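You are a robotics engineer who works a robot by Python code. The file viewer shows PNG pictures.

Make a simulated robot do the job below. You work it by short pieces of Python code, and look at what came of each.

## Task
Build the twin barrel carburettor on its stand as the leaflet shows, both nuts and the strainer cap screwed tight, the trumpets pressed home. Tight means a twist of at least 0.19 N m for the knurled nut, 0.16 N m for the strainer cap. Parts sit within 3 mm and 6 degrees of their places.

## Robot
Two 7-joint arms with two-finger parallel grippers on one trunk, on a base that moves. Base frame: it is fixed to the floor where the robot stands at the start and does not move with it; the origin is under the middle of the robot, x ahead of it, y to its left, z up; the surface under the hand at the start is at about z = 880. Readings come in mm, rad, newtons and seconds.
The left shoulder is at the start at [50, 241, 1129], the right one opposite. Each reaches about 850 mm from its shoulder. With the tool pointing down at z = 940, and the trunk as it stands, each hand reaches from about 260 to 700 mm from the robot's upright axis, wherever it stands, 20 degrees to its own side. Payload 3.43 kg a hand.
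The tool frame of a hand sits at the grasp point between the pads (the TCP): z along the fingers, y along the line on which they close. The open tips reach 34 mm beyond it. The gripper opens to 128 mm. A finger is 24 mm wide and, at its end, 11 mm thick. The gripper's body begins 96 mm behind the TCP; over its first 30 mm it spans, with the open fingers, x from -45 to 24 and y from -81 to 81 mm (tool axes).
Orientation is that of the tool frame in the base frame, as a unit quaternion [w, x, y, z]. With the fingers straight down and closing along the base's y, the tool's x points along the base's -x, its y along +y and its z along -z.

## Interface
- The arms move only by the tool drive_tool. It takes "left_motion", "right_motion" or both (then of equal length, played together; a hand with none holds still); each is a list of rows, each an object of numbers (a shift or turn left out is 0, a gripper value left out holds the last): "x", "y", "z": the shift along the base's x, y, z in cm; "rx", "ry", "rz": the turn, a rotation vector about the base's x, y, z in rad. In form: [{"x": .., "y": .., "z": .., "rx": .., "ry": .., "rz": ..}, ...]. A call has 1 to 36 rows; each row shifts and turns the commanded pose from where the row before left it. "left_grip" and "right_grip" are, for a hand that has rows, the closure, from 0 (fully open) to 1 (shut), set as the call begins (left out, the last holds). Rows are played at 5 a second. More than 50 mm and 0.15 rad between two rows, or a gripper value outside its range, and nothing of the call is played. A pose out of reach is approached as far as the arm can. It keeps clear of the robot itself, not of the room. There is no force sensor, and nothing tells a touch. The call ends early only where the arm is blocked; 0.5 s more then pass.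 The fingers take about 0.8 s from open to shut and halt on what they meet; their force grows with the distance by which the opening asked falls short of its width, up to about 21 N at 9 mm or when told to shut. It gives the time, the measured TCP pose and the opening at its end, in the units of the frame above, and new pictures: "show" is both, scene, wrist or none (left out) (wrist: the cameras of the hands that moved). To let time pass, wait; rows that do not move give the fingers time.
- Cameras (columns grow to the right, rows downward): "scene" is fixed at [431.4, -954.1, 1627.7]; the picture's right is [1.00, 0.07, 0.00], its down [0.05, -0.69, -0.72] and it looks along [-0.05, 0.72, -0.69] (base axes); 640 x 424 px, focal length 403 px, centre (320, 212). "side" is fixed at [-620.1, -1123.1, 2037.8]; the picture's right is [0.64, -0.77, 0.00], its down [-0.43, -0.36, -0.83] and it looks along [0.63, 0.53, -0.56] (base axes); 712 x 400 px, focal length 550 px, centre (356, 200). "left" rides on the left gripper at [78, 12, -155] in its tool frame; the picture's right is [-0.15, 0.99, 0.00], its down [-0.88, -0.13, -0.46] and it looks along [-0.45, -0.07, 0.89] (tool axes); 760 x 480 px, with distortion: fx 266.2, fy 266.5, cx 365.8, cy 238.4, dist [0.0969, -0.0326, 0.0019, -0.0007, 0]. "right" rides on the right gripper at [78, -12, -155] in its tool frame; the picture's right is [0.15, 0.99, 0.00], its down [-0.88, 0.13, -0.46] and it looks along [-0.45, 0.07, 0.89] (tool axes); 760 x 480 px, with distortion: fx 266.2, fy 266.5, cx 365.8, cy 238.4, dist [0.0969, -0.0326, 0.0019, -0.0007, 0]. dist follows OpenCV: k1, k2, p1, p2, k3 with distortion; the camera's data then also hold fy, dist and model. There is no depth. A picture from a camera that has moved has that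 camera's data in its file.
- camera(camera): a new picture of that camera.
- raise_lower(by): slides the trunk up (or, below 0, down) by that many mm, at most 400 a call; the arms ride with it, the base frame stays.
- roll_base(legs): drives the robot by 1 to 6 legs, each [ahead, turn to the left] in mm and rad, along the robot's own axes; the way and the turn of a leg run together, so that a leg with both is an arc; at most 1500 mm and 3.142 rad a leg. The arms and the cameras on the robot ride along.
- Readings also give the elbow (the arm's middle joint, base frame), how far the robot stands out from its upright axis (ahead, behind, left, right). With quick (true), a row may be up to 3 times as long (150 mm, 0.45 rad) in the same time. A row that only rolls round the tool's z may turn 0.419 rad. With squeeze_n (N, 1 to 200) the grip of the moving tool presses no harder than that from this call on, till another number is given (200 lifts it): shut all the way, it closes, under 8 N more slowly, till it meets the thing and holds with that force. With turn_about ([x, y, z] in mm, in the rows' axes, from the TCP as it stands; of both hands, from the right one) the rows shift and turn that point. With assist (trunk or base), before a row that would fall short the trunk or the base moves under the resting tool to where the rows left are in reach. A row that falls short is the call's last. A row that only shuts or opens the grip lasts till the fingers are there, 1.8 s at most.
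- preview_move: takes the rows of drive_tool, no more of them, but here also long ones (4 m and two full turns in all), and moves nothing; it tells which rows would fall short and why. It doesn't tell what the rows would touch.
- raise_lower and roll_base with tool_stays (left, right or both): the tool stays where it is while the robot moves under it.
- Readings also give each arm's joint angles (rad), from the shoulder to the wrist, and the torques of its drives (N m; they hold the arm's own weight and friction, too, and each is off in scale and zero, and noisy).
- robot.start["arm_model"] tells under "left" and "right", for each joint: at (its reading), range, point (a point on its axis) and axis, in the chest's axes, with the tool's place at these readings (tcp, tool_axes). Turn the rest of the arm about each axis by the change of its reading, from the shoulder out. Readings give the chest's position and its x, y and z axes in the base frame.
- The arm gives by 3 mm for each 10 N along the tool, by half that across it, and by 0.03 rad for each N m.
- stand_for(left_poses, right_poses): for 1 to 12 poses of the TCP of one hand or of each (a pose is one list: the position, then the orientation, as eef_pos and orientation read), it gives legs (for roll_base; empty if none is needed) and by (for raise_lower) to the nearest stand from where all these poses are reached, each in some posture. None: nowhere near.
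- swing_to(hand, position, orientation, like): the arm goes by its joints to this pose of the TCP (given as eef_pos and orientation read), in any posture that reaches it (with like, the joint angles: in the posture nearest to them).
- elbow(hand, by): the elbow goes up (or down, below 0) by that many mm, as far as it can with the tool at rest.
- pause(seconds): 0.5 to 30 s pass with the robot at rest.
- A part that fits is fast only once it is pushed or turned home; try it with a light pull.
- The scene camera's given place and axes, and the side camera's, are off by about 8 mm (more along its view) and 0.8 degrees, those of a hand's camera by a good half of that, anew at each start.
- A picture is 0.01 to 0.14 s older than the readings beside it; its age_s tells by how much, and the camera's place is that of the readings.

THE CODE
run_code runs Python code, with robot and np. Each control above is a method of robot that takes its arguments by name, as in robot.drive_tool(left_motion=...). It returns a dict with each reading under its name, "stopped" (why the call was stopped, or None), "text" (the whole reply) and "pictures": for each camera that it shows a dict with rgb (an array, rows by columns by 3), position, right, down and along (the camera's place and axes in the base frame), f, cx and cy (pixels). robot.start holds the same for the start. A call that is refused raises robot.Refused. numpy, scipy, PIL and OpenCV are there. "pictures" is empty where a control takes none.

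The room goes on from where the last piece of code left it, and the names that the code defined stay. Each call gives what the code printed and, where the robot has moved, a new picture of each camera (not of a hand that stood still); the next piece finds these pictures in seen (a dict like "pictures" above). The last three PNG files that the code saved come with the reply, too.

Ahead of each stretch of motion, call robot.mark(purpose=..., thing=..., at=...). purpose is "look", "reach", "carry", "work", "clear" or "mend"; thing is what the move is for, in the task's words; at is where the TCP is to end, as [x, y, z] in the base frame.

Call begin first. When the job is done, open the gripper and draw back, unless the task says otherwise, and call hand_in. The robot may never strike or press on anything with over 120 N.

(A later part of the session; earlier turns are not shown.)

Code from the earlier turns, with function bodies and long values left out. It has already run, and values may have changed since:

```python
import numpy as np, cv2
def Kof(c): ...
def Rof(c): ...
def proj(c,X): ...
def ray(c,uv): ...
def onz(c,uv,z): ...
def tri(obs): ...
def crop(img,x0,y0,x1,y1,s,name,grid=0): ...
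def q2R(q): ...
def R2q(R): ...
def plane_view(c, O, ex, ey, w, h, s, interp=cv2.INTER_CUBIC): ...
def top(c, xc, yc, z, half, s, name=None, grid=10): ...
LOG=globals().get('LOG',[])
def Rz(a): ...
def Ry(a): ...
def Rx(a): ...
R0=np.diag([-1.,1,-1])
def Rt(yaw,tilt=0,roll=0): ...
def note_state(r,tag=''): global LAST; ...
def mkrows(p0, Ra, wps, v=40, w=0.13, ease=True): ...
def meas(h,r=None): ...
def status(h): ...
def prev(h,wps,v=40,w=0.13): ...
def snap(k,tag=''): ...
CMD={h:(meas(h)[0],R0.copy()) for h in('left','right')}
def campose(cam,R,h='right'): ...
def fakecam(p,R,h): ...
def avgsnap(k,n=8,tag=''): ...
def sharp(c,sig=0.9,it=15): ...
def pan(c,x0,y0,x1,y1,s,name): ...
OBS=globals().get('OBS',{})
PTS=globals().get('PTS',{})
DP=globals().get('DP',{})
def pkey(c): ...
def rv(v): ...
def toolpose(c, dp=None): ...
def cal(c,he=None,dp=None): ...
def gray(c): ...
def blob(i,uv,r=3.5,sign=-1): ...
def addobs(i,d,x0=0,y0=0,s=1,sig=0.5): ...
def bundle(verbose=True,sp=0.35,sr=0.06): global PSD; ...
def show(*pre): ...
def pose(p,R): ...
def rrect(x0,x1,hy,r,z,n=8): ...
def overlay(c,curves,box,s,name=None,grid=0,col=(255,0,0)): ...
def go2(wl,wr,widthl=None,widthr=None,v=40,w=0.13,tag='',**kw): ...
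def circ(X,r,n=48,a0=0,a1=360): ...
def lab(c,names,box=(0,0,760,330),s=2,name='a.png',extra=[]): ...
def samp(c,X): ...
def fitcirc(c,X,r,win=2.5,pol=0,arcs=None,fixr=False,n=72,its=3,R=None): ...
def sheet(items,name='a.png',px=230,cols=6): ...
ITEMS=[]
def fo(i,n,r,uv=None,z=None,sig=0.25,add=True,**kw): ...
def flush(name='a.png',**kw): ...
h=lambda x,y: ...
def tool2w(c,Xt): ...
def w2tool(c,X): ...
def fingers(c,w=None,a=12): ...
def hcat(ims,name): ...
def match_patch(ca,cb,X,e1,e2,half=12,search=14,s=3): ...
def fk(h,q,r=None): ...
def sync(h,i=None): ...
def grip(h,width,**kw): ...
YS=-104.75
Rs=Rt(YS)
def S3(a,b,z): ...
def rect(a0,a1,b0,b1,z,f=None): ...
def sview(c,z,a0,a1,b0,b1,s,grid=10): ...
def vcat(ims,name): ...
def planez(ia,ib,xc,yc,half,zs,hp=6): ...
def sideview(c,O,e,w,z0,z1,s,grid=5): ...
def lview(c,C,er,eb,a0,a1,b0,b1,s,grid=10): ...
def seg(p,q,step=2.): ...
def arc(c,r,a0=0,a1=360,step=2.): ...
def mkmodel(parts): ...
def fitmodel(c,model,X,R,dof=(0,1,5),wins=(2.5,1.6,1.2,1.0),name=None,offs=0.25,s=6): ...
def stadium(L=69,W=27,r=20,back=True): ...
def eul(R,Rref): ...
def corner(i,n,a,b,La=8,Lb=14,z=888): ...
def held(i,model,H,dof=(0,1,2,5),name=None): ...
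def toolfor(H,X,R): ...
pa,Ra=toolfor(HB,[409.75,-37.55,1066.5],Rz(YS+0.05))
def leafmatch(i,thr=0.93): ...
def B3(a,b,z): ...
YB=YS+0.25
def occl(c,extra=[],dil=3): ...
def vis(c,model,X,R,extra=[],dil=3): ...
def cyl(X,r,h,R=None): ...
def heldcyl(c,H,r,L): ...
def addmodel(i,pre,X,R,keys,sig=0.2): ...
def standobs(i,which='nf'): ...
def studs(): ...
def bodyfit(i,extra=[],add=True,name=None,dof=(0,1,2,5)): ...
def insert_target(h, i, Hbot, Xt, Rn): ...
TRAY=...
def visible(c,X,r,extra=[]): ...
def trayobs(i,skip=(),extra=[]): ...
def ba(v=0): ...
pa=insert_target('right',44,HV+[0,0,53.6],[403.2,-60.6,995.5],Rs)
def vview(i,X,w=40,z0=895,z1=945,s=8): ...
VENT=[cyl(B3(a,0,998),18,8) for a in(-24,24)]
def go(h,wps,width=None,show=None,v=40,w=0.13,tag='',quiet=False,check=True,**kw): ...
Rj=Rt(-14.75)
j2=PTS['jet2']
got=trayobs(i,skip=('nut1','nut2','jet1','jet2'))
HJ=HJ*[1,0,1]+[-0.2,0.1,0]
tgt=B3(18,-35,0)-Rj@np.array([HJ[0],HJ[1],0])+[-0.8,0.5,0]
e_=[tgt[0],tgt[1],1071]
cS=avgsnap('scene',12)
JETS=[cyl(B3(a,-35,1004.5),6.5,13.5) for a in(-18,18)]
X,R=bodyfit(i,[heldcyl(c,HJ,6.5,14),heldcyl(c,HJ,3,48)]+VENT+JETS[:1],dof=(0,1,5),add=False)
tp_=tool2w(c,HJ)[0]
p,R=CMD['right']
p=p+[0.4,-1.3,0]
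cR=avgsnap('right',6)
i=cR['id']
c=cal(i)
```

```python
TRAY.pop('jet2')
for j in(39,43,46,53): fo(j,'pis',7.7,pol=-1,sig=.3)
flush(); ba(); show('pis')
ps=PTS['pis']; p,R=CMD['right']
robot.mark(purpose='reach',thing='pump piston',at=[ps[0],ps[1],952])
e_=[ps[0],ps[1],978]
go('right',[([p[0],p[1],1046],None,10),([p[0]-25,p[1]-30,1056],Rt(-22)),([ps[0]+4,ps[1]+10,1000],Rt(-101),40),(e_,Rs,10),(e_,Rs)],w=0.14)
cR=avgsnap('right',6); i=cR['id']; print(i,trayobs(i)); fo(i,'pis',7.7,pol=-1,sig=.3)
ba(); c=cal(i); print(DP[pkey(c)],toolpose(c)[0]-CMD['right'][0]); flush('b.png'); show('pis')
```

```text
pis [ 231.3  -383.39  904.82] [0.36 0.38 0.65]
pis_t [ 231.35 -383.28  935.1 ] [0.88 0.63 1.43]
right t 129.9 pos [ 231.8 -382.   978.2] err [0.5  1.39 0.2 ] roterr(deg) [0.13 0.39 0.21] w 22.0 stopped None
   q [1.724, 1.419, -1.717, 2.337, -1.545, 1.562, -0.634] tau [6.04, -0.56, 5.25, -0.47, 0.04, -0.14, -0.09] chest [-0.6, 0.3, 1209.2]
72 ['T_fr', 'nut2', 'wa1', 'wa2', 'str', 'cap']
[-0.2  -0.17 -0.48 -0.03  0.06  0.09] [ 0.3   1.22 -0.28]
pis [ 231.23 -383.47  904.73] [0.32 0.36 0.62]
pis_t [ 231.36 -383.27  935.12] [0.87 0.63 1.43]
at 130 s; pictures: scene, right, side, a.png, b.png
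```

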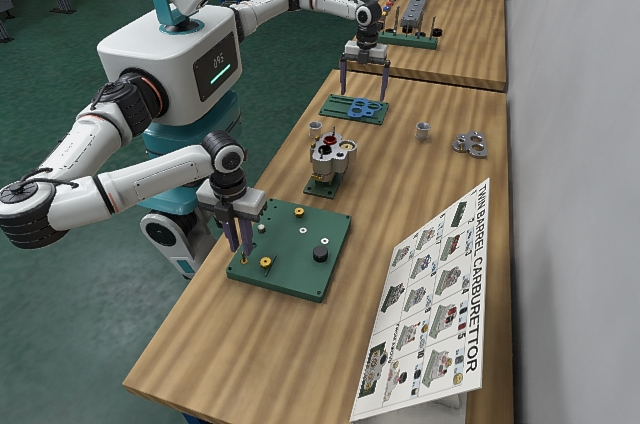

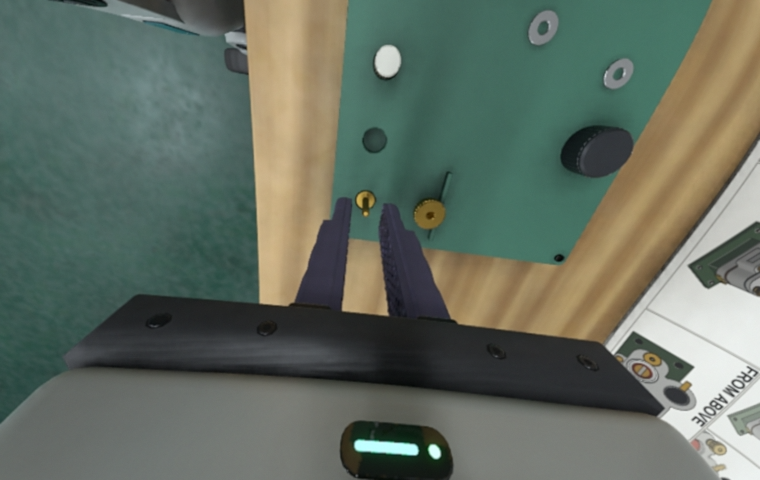

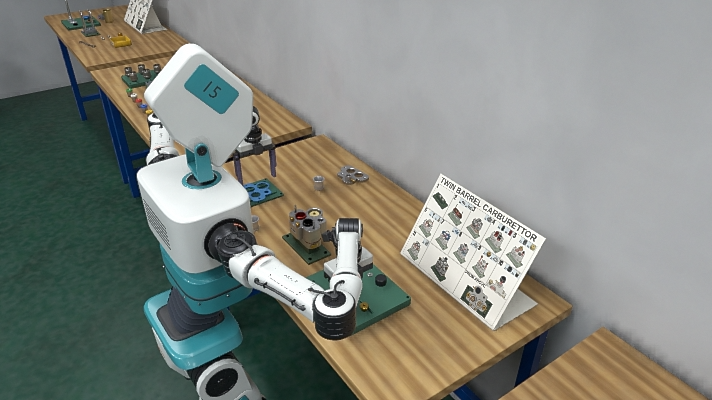

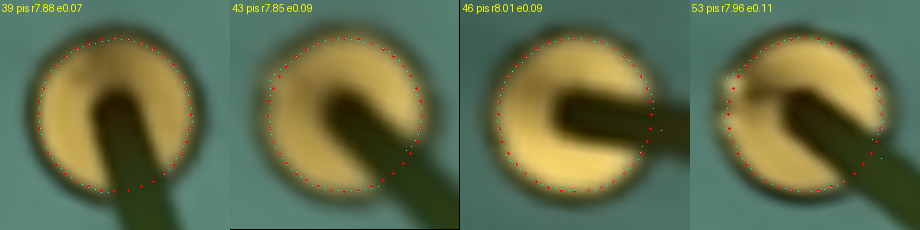

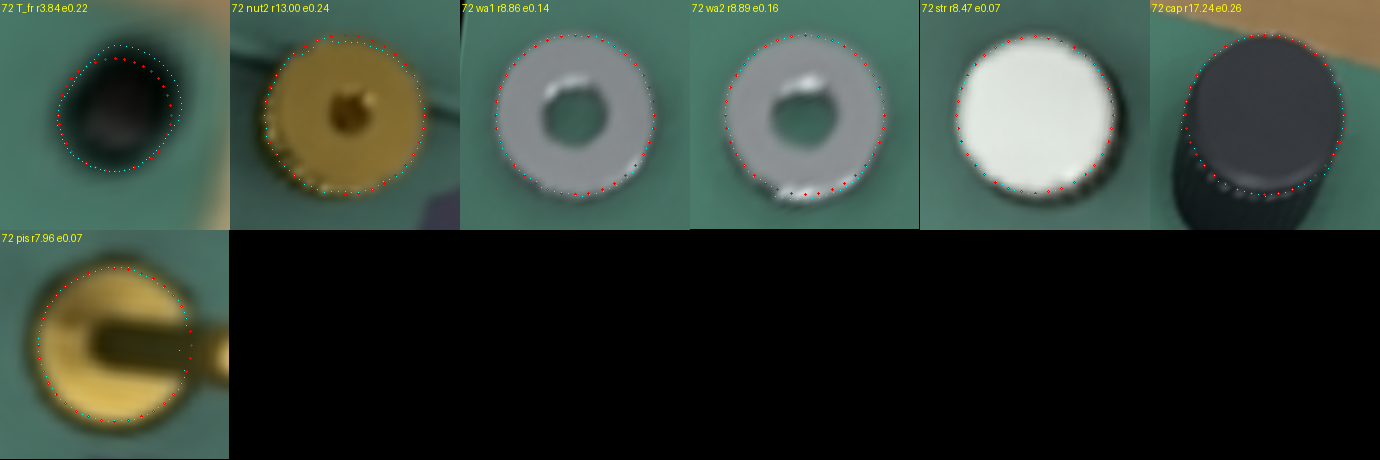

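```python
OBS.pop((72,'nut2')); ba(); ps=PTS['pis']
p,R=CMD['right']; CMD['right']=(p+[0.3,0.9,0],rv([0.1,0.3,0.2])@R)
go('right',[([ps[0],ps[1],962],Rs,8),([ps[0],ps[1],952],None,5)])
cR=avgsnap('right',4); i=cR['id']; got=trayobs(i,skip=('nut1','nut2','cap')); fo(i,'pis',7.9,pol=-1,sig=.3); ba(); ITEMS.clear(); print(i,got,toolpose(LOG[i])[0],w2tool(LOG[i],PTS['pis']))
HP=w2tool(LOG[i],PTS['pis'])[0]
assert abs(HP[1])<1.2
grip('right',0,squeeze_n=12)
p,R=CMD['right']
tgt=B3(29,44,0)-Rs@np.array([HP[0],0,0])+[0,0.4,0]; print(tgt)
robot.mark(purpose='carry',thing='pump piston',at=[tgt[0],tgt[1],1032])
e_=[tgt[0],tgt[1],1056]
go('right',[(p+[0,0,18],None,6),(p+[15,20,65],Rs,35),([425,-150,1082],Rs,45),([tgt[0],tgt[1]-4,1078],Rs,28),(e_,Rs,10),(e_,Rs)])
cR=avgsnap('right',8); i=cR['id']; print(i); c=cal(i)
cS=avgsnap('scene',12)
X,R=bodyfit(i,[heldcyl(c,HP,9,8)]+VENT+JETS,dof=(0,1,5),add=False,name='a.png')
tp_=tool2w(c,HP*[1,0,1])[0]; print(tp_,X+R@[29,44,0])
hcat([vview(cS['id'],tp_,50,980,1050,12),overlay(sharp(c,.8,8),[circ(tp_,7.9),circ(X+R@[29,44,0],10.2)],(340,170,395,235),14)],'c.png')
```

```text
right t 131.2 pos [ 229.6 -384.5  952.7] err [-1.65 -1.07  0.7 ] roterr(deg) [ 0.16 -0.02 -0.36] w 22.0 stopped None
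   q [1.663, 1.426, -1.752, 2.339, -1.621, 1.496, -0.627] tau [6.53, -0.72, 5.27, -0.29, 0.07, -0.12, -0.02] chest [-0.6, 0.2, 1209.2]
73 ['T_fr', 'wa2', 'str'] [ 230.56 -383.26  952.43] [[-0.3   0.65 47.7 ]]
right t 132.6 pos [ 229.9 -384.5  952.8] err [-1.35 -1.07  0.8 ] roterr(deg) [-0.11 -0.23 -0.36] w 4.9 stopped None
   q [1.662, 1.424, -1.751, 2.342, -1.627, 1.497, -0.62] tau [6.38, -0.04, 5.27, -0.42, 0.15, -0.09, -0.06] chest [-0.6, 0.2, 1209.2]
[444.38 -76.14   0.  ]
right t 136.6 pos [ 444.8  -75.6 1056.6] err [0.42 0.54 0.6 ] roterr(deg) [-0.11 -0.23 -0.36] w 4.9 stopped None
   q [1.822, 0.106, -1.632, 1.417, -1.321, 1.578, -0.237] tau [14.35, 1.04, 6.36, -1.98, 0.09, -0.17, 0.03] chest [-0.9, 0.1, 1210.0]
74
   fit med 0.22 px, ok 220/220, off [-0.32 -0.68]
   body [409.02 -37.28 991.  ] yaw 0.8526245842717294
[ 445.45  -76.12 1008.91] [444.77 -76.   991.  ]
at 137 s; pictures: scene, right, side, a.png, c.png
```

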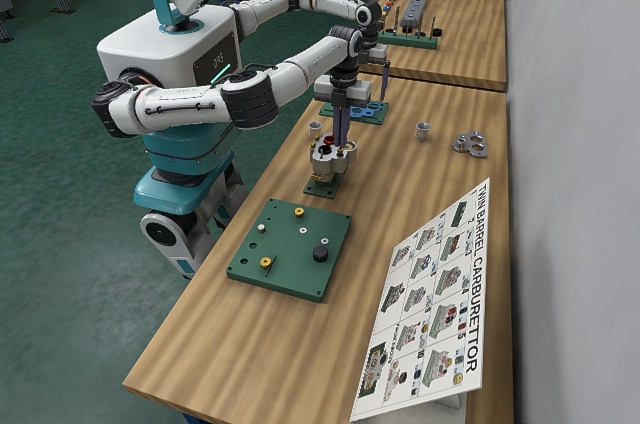

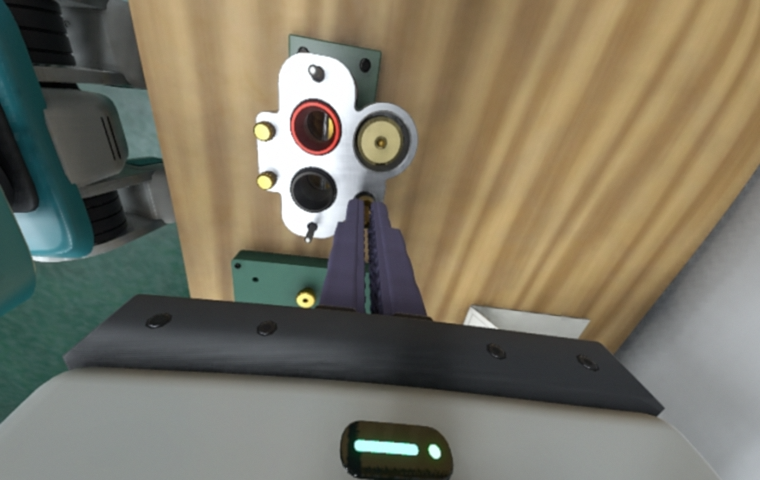

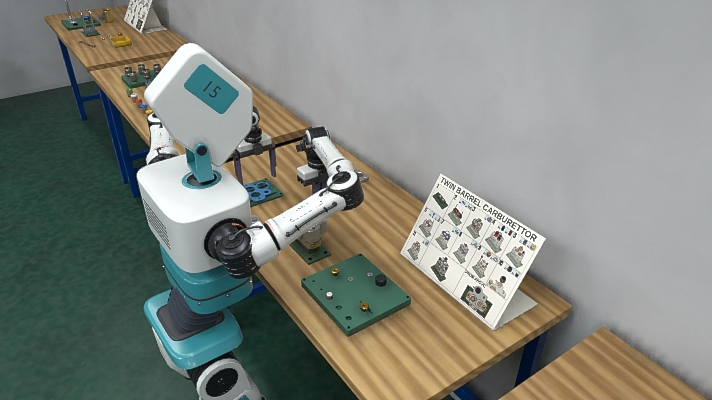

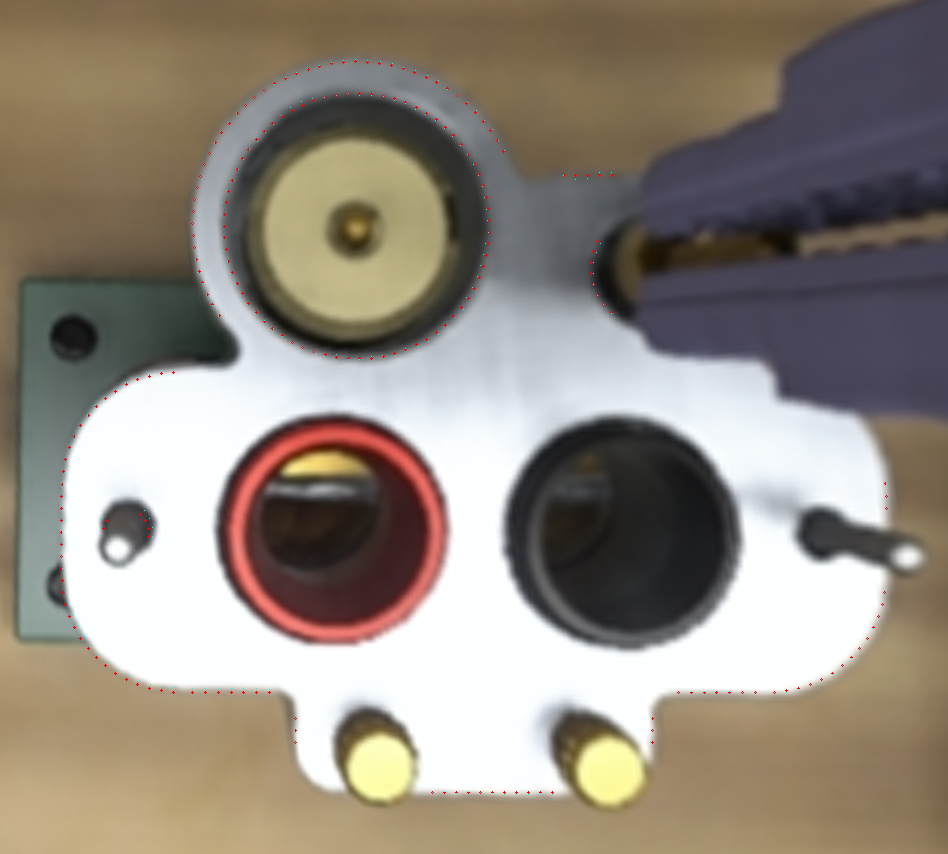

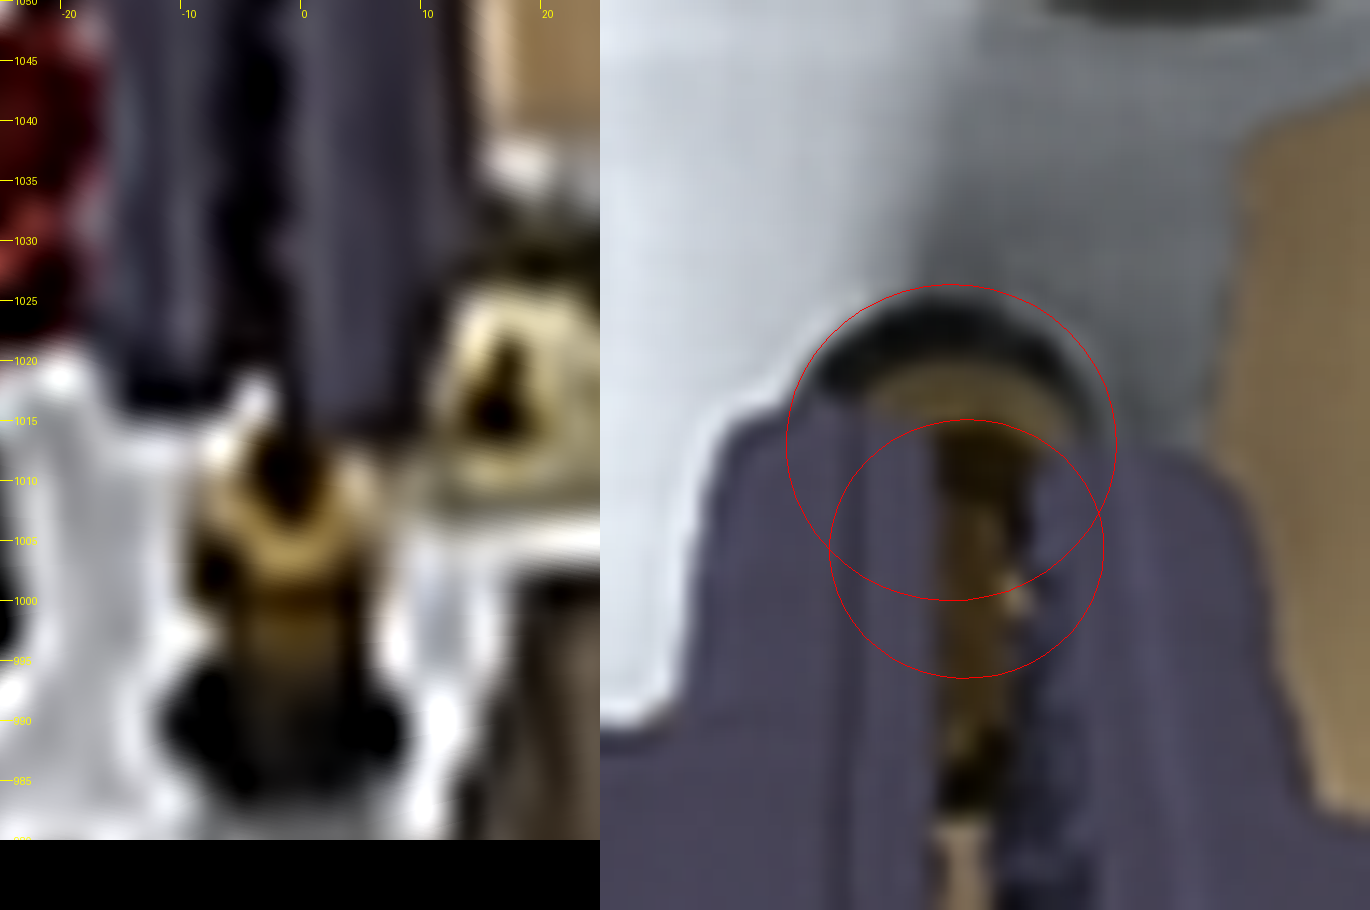

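```python
p,R=CMD['right']; p=p+[-0.6,0.1,0]
go('right',[([p[0],p[1],1052],rv([0.1,0.2,0.2])@R),([p[0],p[1],1035],None,3.5)])
cR=avgsnap('right',4); i=cR['id']; print(i); c=cal(i)
X,R=bodyfit(i,[heldcyl(c,HP,9,8)]+VENT+JETS,dof=(0,1,5),add=False)
tp_=tool2w(c,HP*[1,0,1])[0]; print(tp_,X+R@[29,44,0])
overlay(sharp(c,.8,8),[circ(tp_,7.9),circ(X+R@[29,44,0],10.2)],(340,170,395,235),14,'c.png')
```

```text
right t 137.9 pos [ 443.9  -77.4 1035.5] err [ 0.12 -1.36  0.5 ] roterr(deg) [-0.28 -0.34  0.01] w 4.9 stopped None
   q [1.791, 0.113, -1.655, 1.44, -1.351, 1.545, -0.234] tau [12.66, 1.59, 5.62, -1.8, 0.0, -0.25, -0.04] chest [-1.0, 0.1, 1210.0]
76
   fit med 0.25 px, ok 215/215, off [-0.5  -0.21]
   body [409.58 -38.22 991.  ] yaw 0.6042457975264159
[444.58 -78.01 987.81] [445.16 -77.09 991.  ]
at 138 s; pictures: scene, right, side, c.png
```

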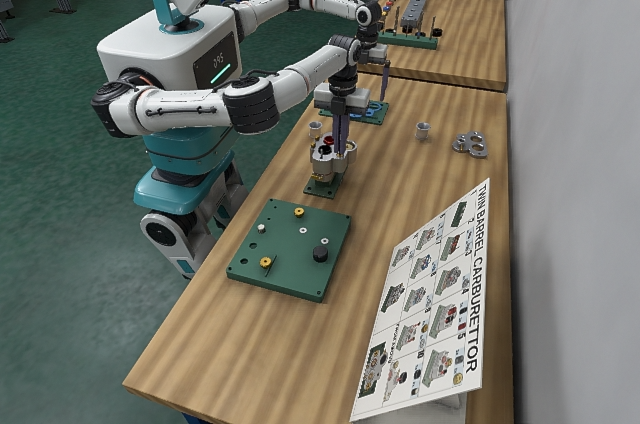

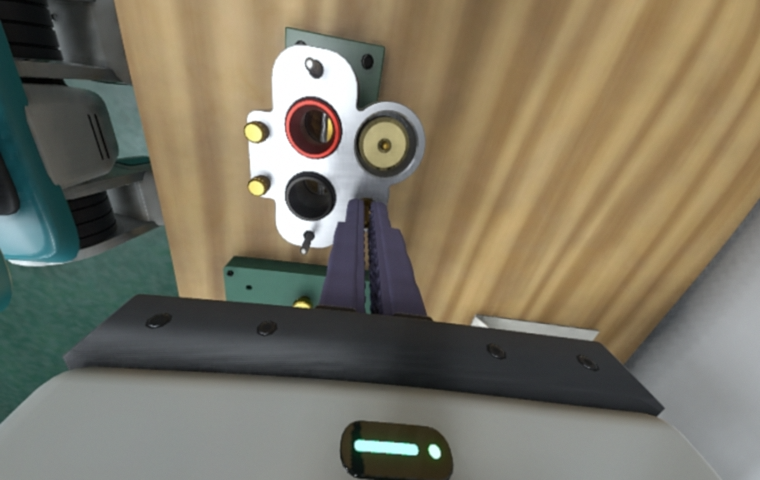

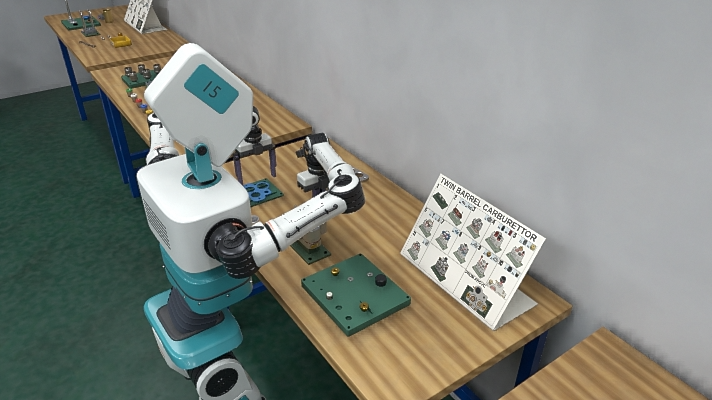

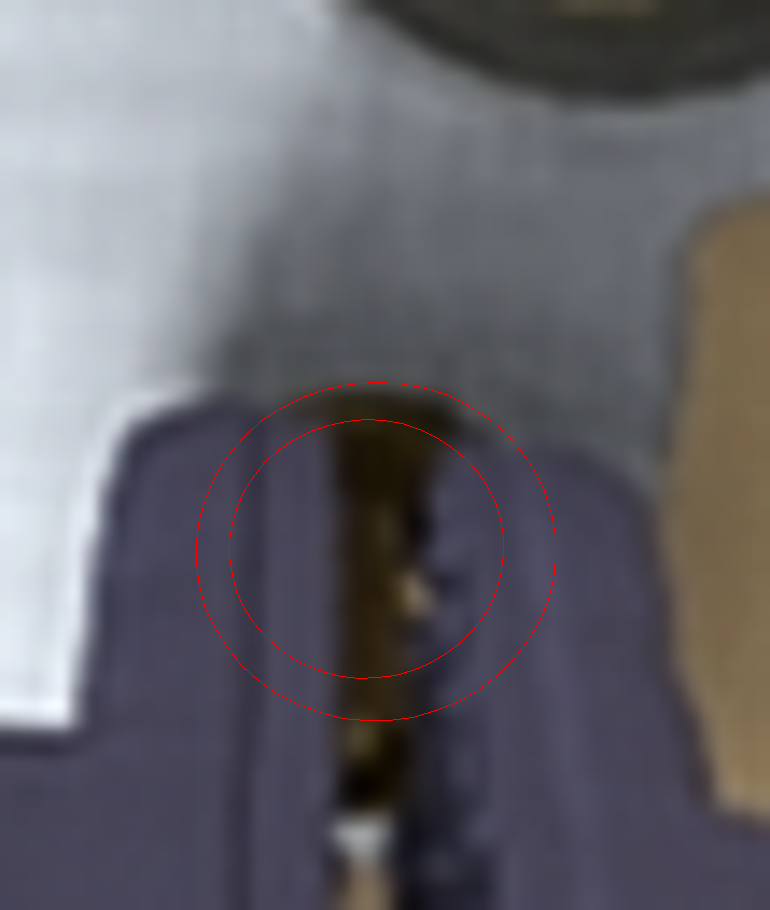

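```python
robot.mark(purpose='clear',thing='pump piston',at=[433,-140,1060])
grip('right',18,squeeze_n=200)
cR=avgsnap('right',4); print(cR['id'])
p,R=CMD['right']
go('right',[([p[0],p[1],1060],None,12),([p[0]-3,p[1]-15,1068],Rs),([434,-135,1066],Rs,24)])
cR=avgsnap('right',8); i=cR['id']; print(i); c=cal(i); cS=avgsnap('scene',12)
X,R=bodyfit(i,VENT+JETS,dof=(0,1,5),add=False)
hcat([crop(sharp(c,.8,8)['rgb'],230,0,440,190,4,'t.jpg'),vview(cS['id'],B3(29,44,0),50,975,1035,12)],'a.png')
```

```text
right t 138.7 pos [ 442.7  -76.  1034.5] err [-1.08  0.04 -0.5 ] roterr(deg) [-0.28 -0.34  0.01] w 17.9 stopped None
   q [1.789, 0.113, -1.655, 1.442, -1.351, 1.543, -0.234] tau [14.1, 1.71, 6.53, -1.63, 0.11, -0.08, -0.01] chest [-1.0, 0.2, 1209.9]
77
right t 140.6 pos [ 434.3 -135.2 1066.8] err [ 0.3 -0.2  0.8] roterr(deg) [-0.11 -0.23 -0.36] w 17.9 stopped None
   q [1.847, 0.29, -1.637, 1.557, -1.312, 1.585, -0.281] tau [14.31, 1.39, 6.28, -2.05, 0.09, -0.16, 0.0] chest [0.7, 0.3, 1211.3]
78
   fit med 0.16 px, ok 219/219, off [-0.04 -0.02]
   body [409.56 -38.   991.  ] yaw 0.4352560246851162
at 141 s; pictures: scene, right, side, a.png
```

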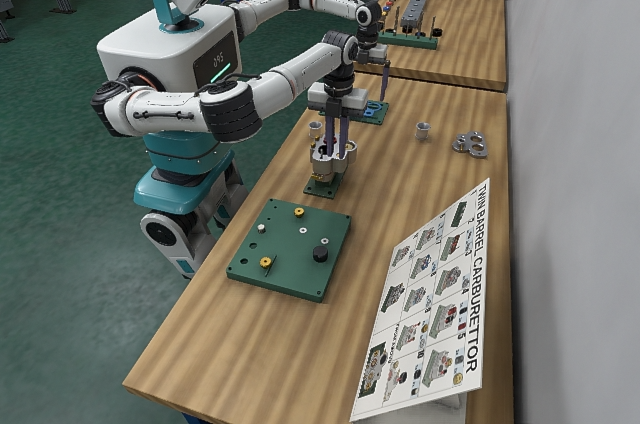

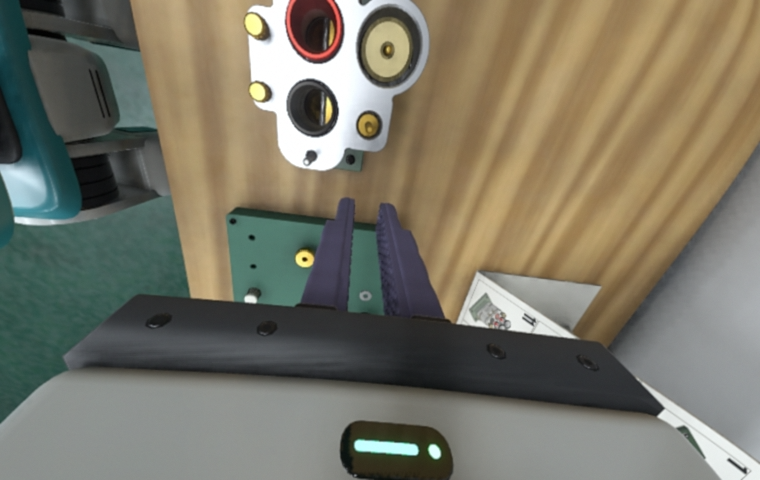

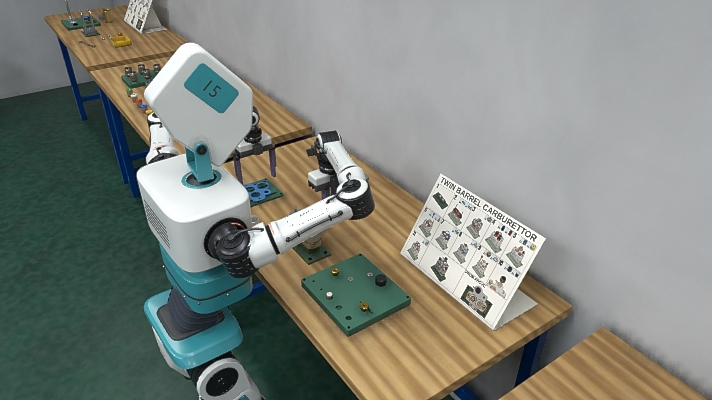

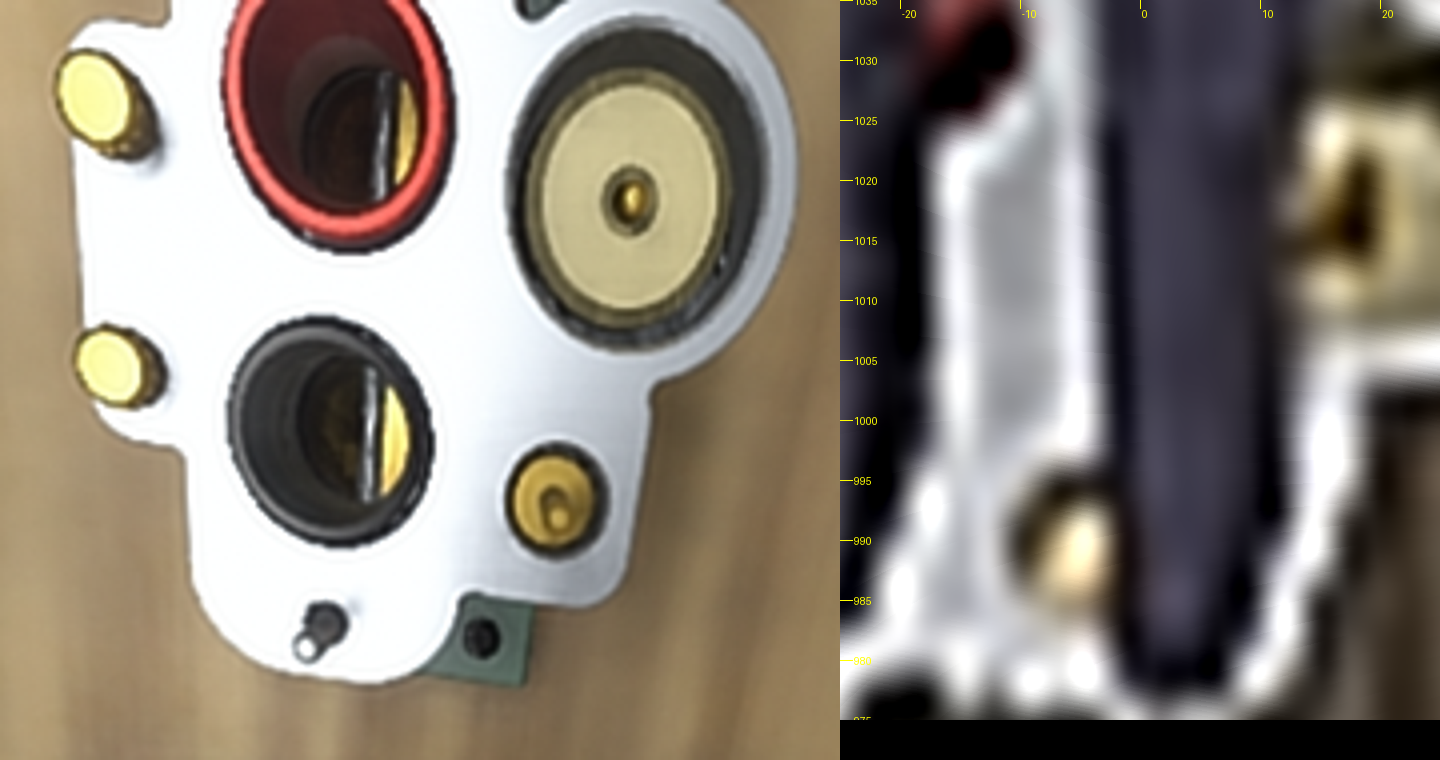

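```python
G0=(PTS['g0_sL']+PTS['g0_sR']+PTS['g0_bL']+PTS['g0_bR'])/4; d=PTS['g0_sR']-PTS['g0_sL']; a_g=np.degrees(np.arctan2(d[1],d[0])); print(G0,a_g)
gR=Rz(a_g)@np.array([1.,0,0]); gBk=Rz(a_g)@np.array([0,1.,0])
GASK=mkmodel([(s_,0,0) for s_ in stadium()+[seg((-48,-27),(48,-27)),seg((40,59.7),(14,59.7)),seg((48,30),(48,51)),arc((-19.5,51),27.7,25,215)]]
  +[(arc((-24,0),18.8),0,1),(arc((24,0),18.8),0,1),(arc((29,44),8.9),0,1),(arc((-19.5,51),22),0,1)]+[(arc(c_,3.7,step=1.5),0,1) for c_ in[(-58,0),(58,0)]])
X,R=fitmodel(cal(37),GASK,G0,Rz(a_g),dof=(0,1,2,5),name='a.png'); print(X,eul(R,Rz(YS)))
lview(sharp(cal(37),.8,8),G0*[1,1,0]+[0,0,893.8],gR,gBk,-80,80,-60,100,7).save('b.png')
for z in(891,892,893,894,895):
    out=[]
    for i in(26,37,62):
        c=cal(i); a=np.arange(34,52,.1); Pn=G0*[1,1,0]+[0,0,z]+a[None,:,None]*gR+np.arange(-50,-32,1.)[:,None,None]*gBk
        g=samp(c,Pn).mean((0,2)); dg=np.gradient(g); out.append((round(a[dg.argmax()],1),round(a[dg.argmin()],1)))
    print(z,out)
```

```text
[506.03 345.4  896.09] -104.74927292117796
   fit med 0.19 px, ok 433/433, off [0.14 0.  ]
[506.2  345.51 896.46] [0.   0.   0.29]
891 [(np.float64(40.8), np.float64(34.0)), (np.float64(40.4), np.float64(37.8)), (np.float64(49.9), np.float64(42.7))]
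892 [(np.float64(40.3), np.float64(36.9)), (np.float64(40.0), np.float64(37.4)), (np.float64(51.0), np.float64(43.8))]
893 [(np.float64(39.8), np.float64(36.4)), (np.float64(39.6), np.float64(37.0)), (np.float64(51.9), np.float64(44.9))]
894 [(np.float64(39.3), np.float64(35.9)), (np.float64(39.2), np.float64(36.7)), (np.float64(51.9), np.float64(45.9))]
895 [(np.float64(38.7), np.float64(35.4)), (np.float64(38.8), np.float64(36.3)), (np.float64(39.2), np.float64(46.9))]
at 141 s; pictures: a.png, b.png
```

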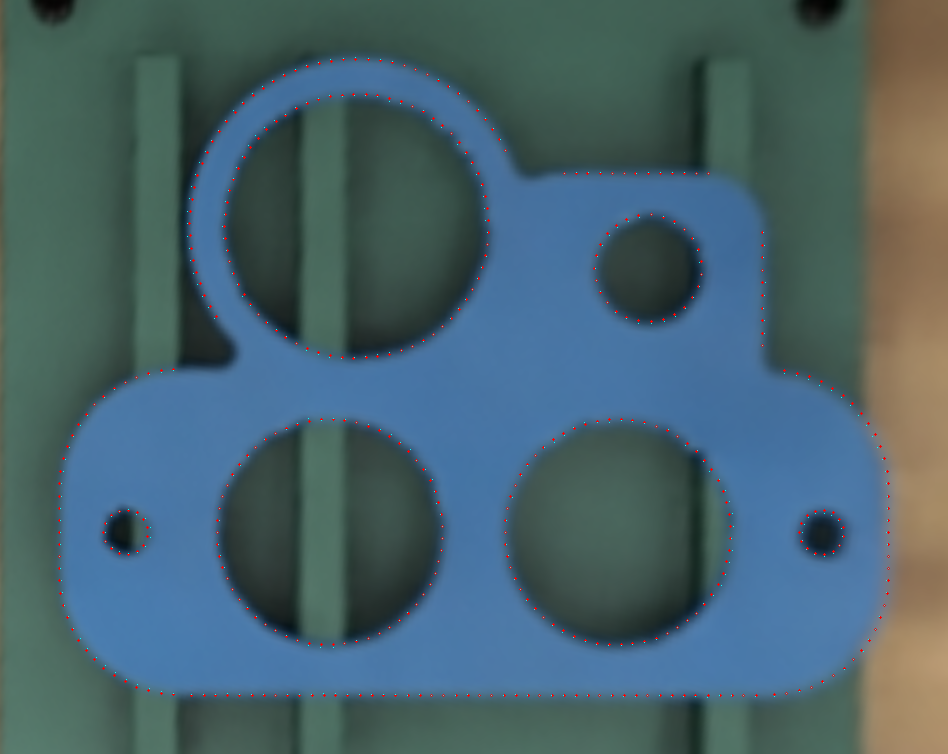

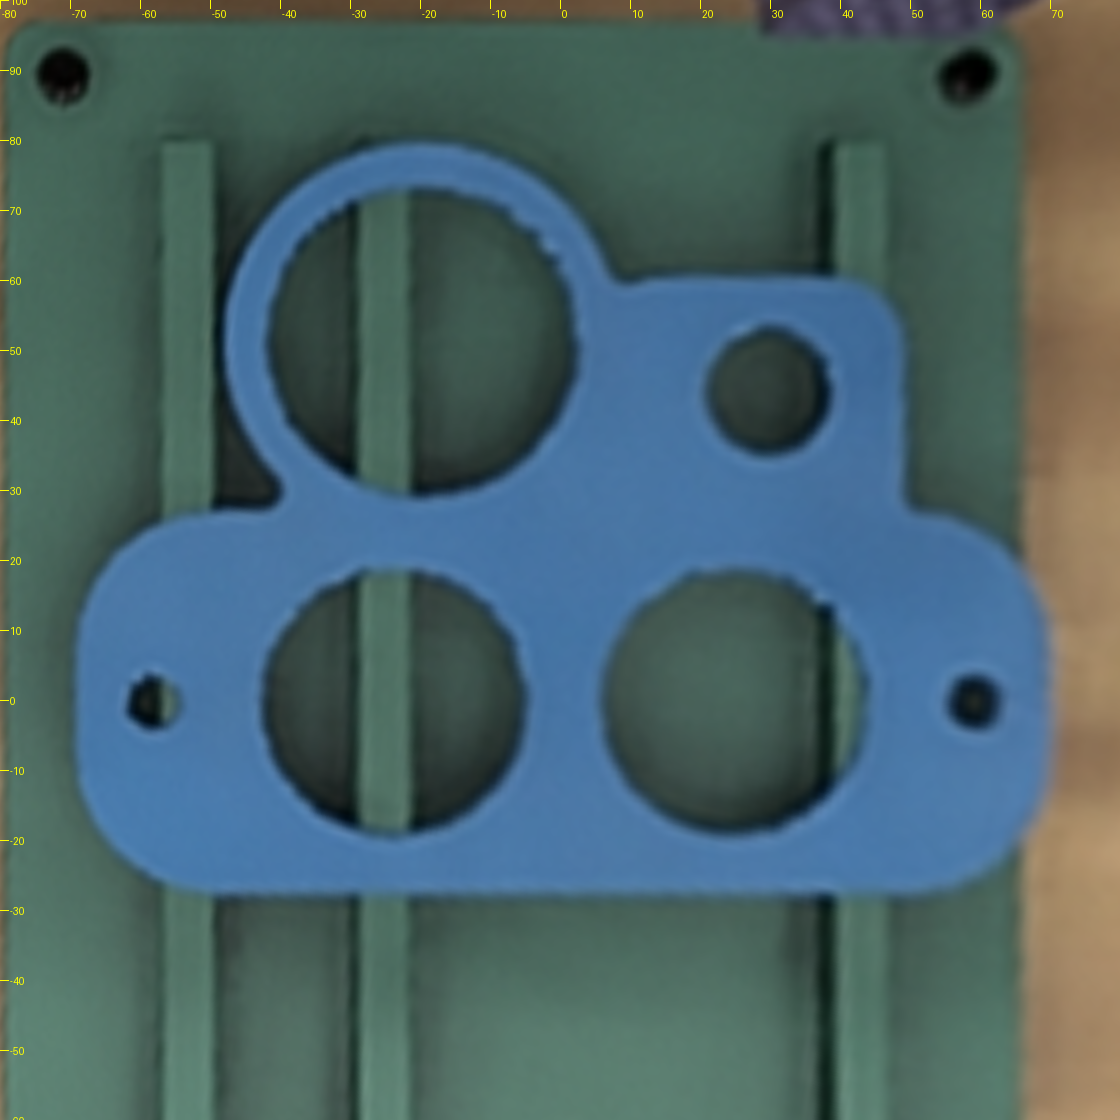

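```python
GX,GRm=X,R; a_g=YS+0.2; Rg=Rt(a_g)
gG=GX+GRm@[24,16.4,0]; w1=PTS['wa1']
sync('left')
robot.mark(purpose='reach',thing='blue gasket',at=[gG[0],gG[1],926])
go2([([gG[0],gG[1],945],Rg,9),([gG[0],gG[1],945],Rg)],[([410,-185,1060],Rs,40),([w1[0],w1[1],1005],Rs,35)],widthl=102,widthr=36)
cL=avgsnap('left',6); i=cL['id']; print(i)
for n in('G_nl','G_fl','G_fr'):
    if visible(cal(i),PTS[n],4): fo(i,n,3.8,pol=1)
c=cal(i); X,R=fitmodel(c,vis(c,GASK,GX,GRm),GX,GRm,dof=(0,1,2,5)); ITEMS.clear()
print(X,eul(R,Rz(YS)),w2tool(c,X+R@[24,16.4,0]),eul(R,toolpose(c)[1]@R0))
```

```text
left t 142.3 pos [516.2 317.3 942.9] err [ 0.11 -0.88 -2.1 ] roterr(deg) [-0.16  0.02 -0.24] w 101.9 stopped None
   q [1.62, 1.309, -1.728, 1.742, 1.566, -1.459, -1.164] tau [11.33, -0.98, 6.46, -0.53, -0.18, -0.01, -0.06] chest [0.7, 0.4, 1211.1]
right t 142.3 pos [ 357.7 -278.7 1005.5] err [-1.12  2.18  0.5 ] roterr(deg) [ 0.1 -0.5 -0.2] w 36.0 stopped None
   q [1.785, 0.824, -1.724, 1.99, -1.44, 1.511, -0.391] tau [11.53, -1.05, 6.18, -1.71, 0.21, -0.01, 0.01] chest [0.7, 0.4, 1211.1]
rows 6
80
   fit med 0.23 px, ok 433/433, off [ 0.11 -0.01]
[506.7  344.82 895.67] [0.   0.   0.18] [[ 0.36  0.1  47.23]] [0.19 0.18 0.31]
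at 142 s; pictures: scene, right, left, side
```

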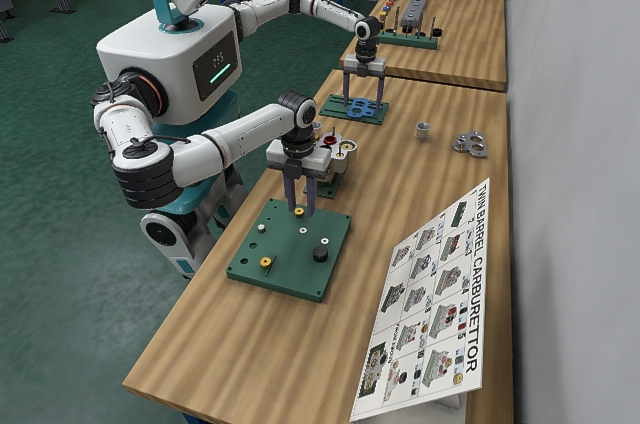

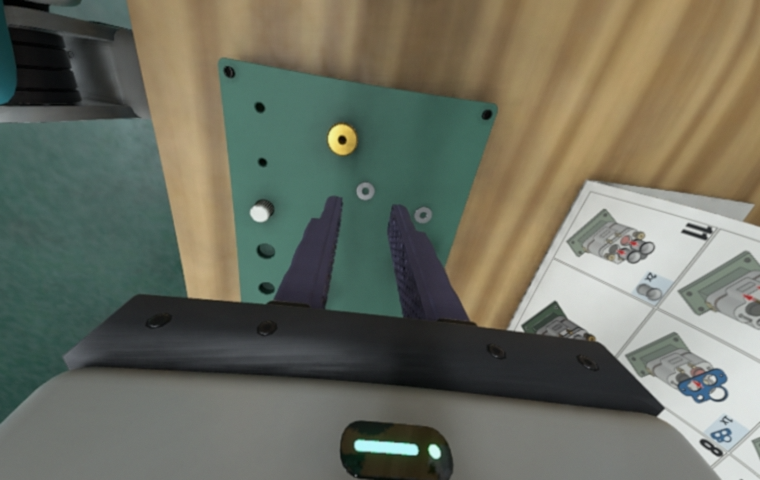

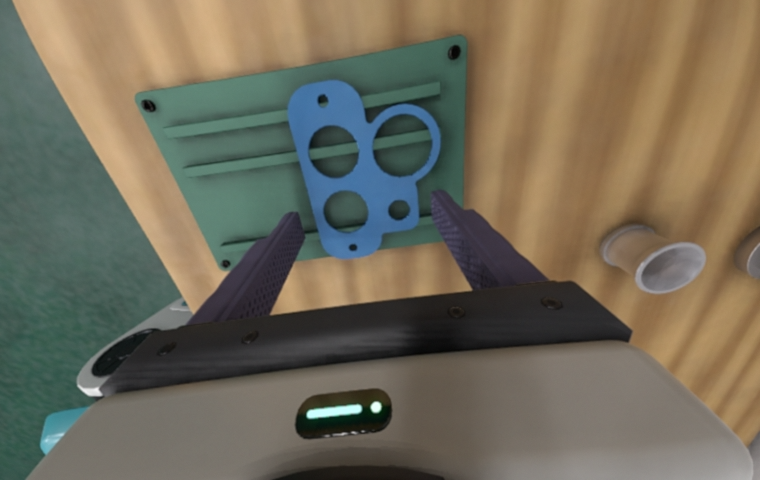

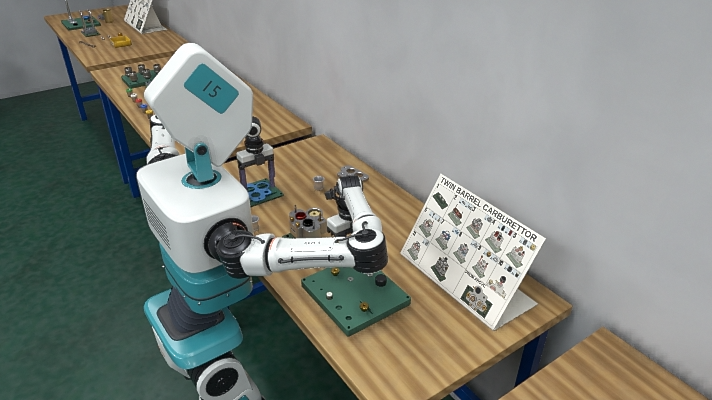

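```python
p,R=CMD['left']
go('left',[(p+[0,0.2,-17.5],rv([0.15,0.1,0.3])@R,5)])
grip('left',0,squeeze_n=12)
cL=avgsnap('left',6); i=cL['id']; print(i); c=cal(i)
X,R=fitmodel(c,vis(c,GASK,X,R),X,R,dof=(0,1,2,5)); pt,Rt_=toolpose(c); HG=(Rt_.T@(X-pt),Rt_.T@R); print(HG[0],eul(R,Rt_@R0))
assert 80<LAST['left_grip_width']<90 and 27<HG[0][2]<31.5
sync('left'); p,R=CMD['left']
pa,Ra=toolfor(HG,[409.5,-37.5,1026.5],Rz(YB)); print(pa)
robot.mark(purpose='carry',thing='blue gasket',at=[pa[0],pa[1],1040])
go('left',[(p+[0,0,20],None,10),(p+[-8,-25,85],None,35),([pa[0]+25,pa[1]+130,1072],Ra,45),([pa[0]+1,pa[1]+6,1070],Ra,32),(pa,Ra,7),(pa,Ra)])
cL=avgsnap('left',8); i=cL['id']; print(i); c=cal(i)
X,R=held(i,GASK,HG,name='a.png'); print(X,eul(R,Rz(YS)))
```

```text
left t 143.6 pos [514.6 317.5 926.5] err [-1.49 -0.88 -1.  ] roterr(deg) [ 0.01 -0.12 -0.13] w 101.9 stopped None
   q [1.585, 1.302, -1.738, 1.738, 1.546, -1.421, -1.152] tau [10.92, -0.41, 6.61, -0.88, -0.19, 0.02, -0.12] chest [0.6, 0.2, 1211.1]
left t 144.9 pos [514.8 318.5 927.4] err [-1.29  0.12 -0.1 ] roterr(deg) [ 0.1  -0.05  0.03] w 86.8 stopped None
   q [1.587, 1.302, -1.737, 1.737, 1.546, -1.422, -1.152] tau [10.77, -1.18, 6.27, -0.67, -0.19, 0.0, -0.05] chest [0.6, 0.3, 1211.1]
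81
   fit med 0.14 px, ok 381/381, off [-0.02  0.  ]
[ 23.25 -16.58  31.99] [173.55 -45.49  -0.12]
Traceback (most recent call last):
  File "code84", line 7, in <module>
    assert 80<LAST['left_grip_width']<90 and 27<HG[0][2]<31.5
           ^^^^^^^^^^^^^^^^^^^^^^^^^^^^^^^^^^^^^^^^^^^^^^^^^^
AssertionError
at 145 s; pictures: scene, left, side
```

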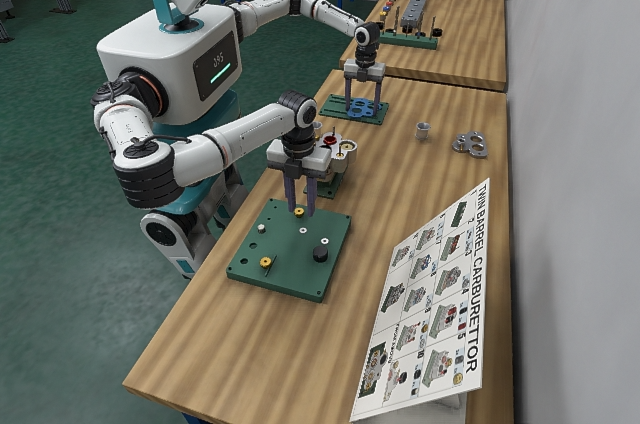

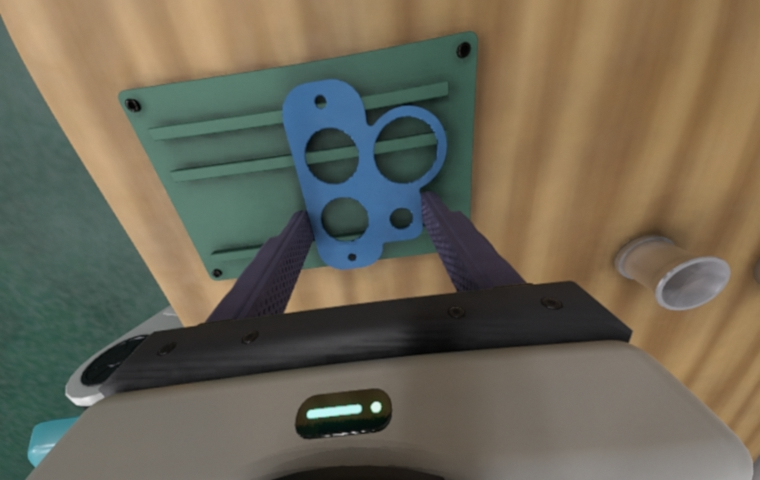

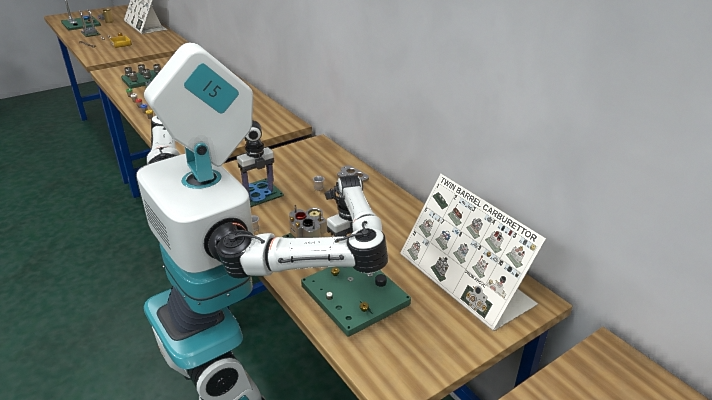

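```python
c=cal(81); X,R=fitmodel(c,vis(c,GASK,X,GRm),X,GRm,dof=(0,1,2,5),name='a.png'); pt,Rt_=toolpose(c); HG=(Rt_.T@(X-pt),Rt_.T@R); print(X,HG[0],eul(R,Rt_@R0))
for i in(80,81):
    for n in('G_nl','G_fl','G_nr'): fo(i,n,3.8,pol=1,sig=.4)
    fo(i,'tr2',22.9,pol=-1,sig=.4)
ITEMS.clear(); ba(); print(toolpose(LOG[80])[0],toolpose(LOG[81])[0])
c=cal(81); hcat([overlay(sharp(c,.8,8),fingers(c),(280,195,340,265),10,None,10),overlay(sharp(c,.8,8),fingers(c),(395,175,455,245),10,None,10)],'b.png')
```

```text
fit med 0.22 px, ok 403/403, off [0.11 0.02]
[504.93 345.6  895.91] [ 23.66 -16.25  31.61] [-0.26  0.01  0.01]
[515.64 317.98 943.7 ] [515.32 318.39 928.06]
at 145 s; pictures: a.png, b.png
```

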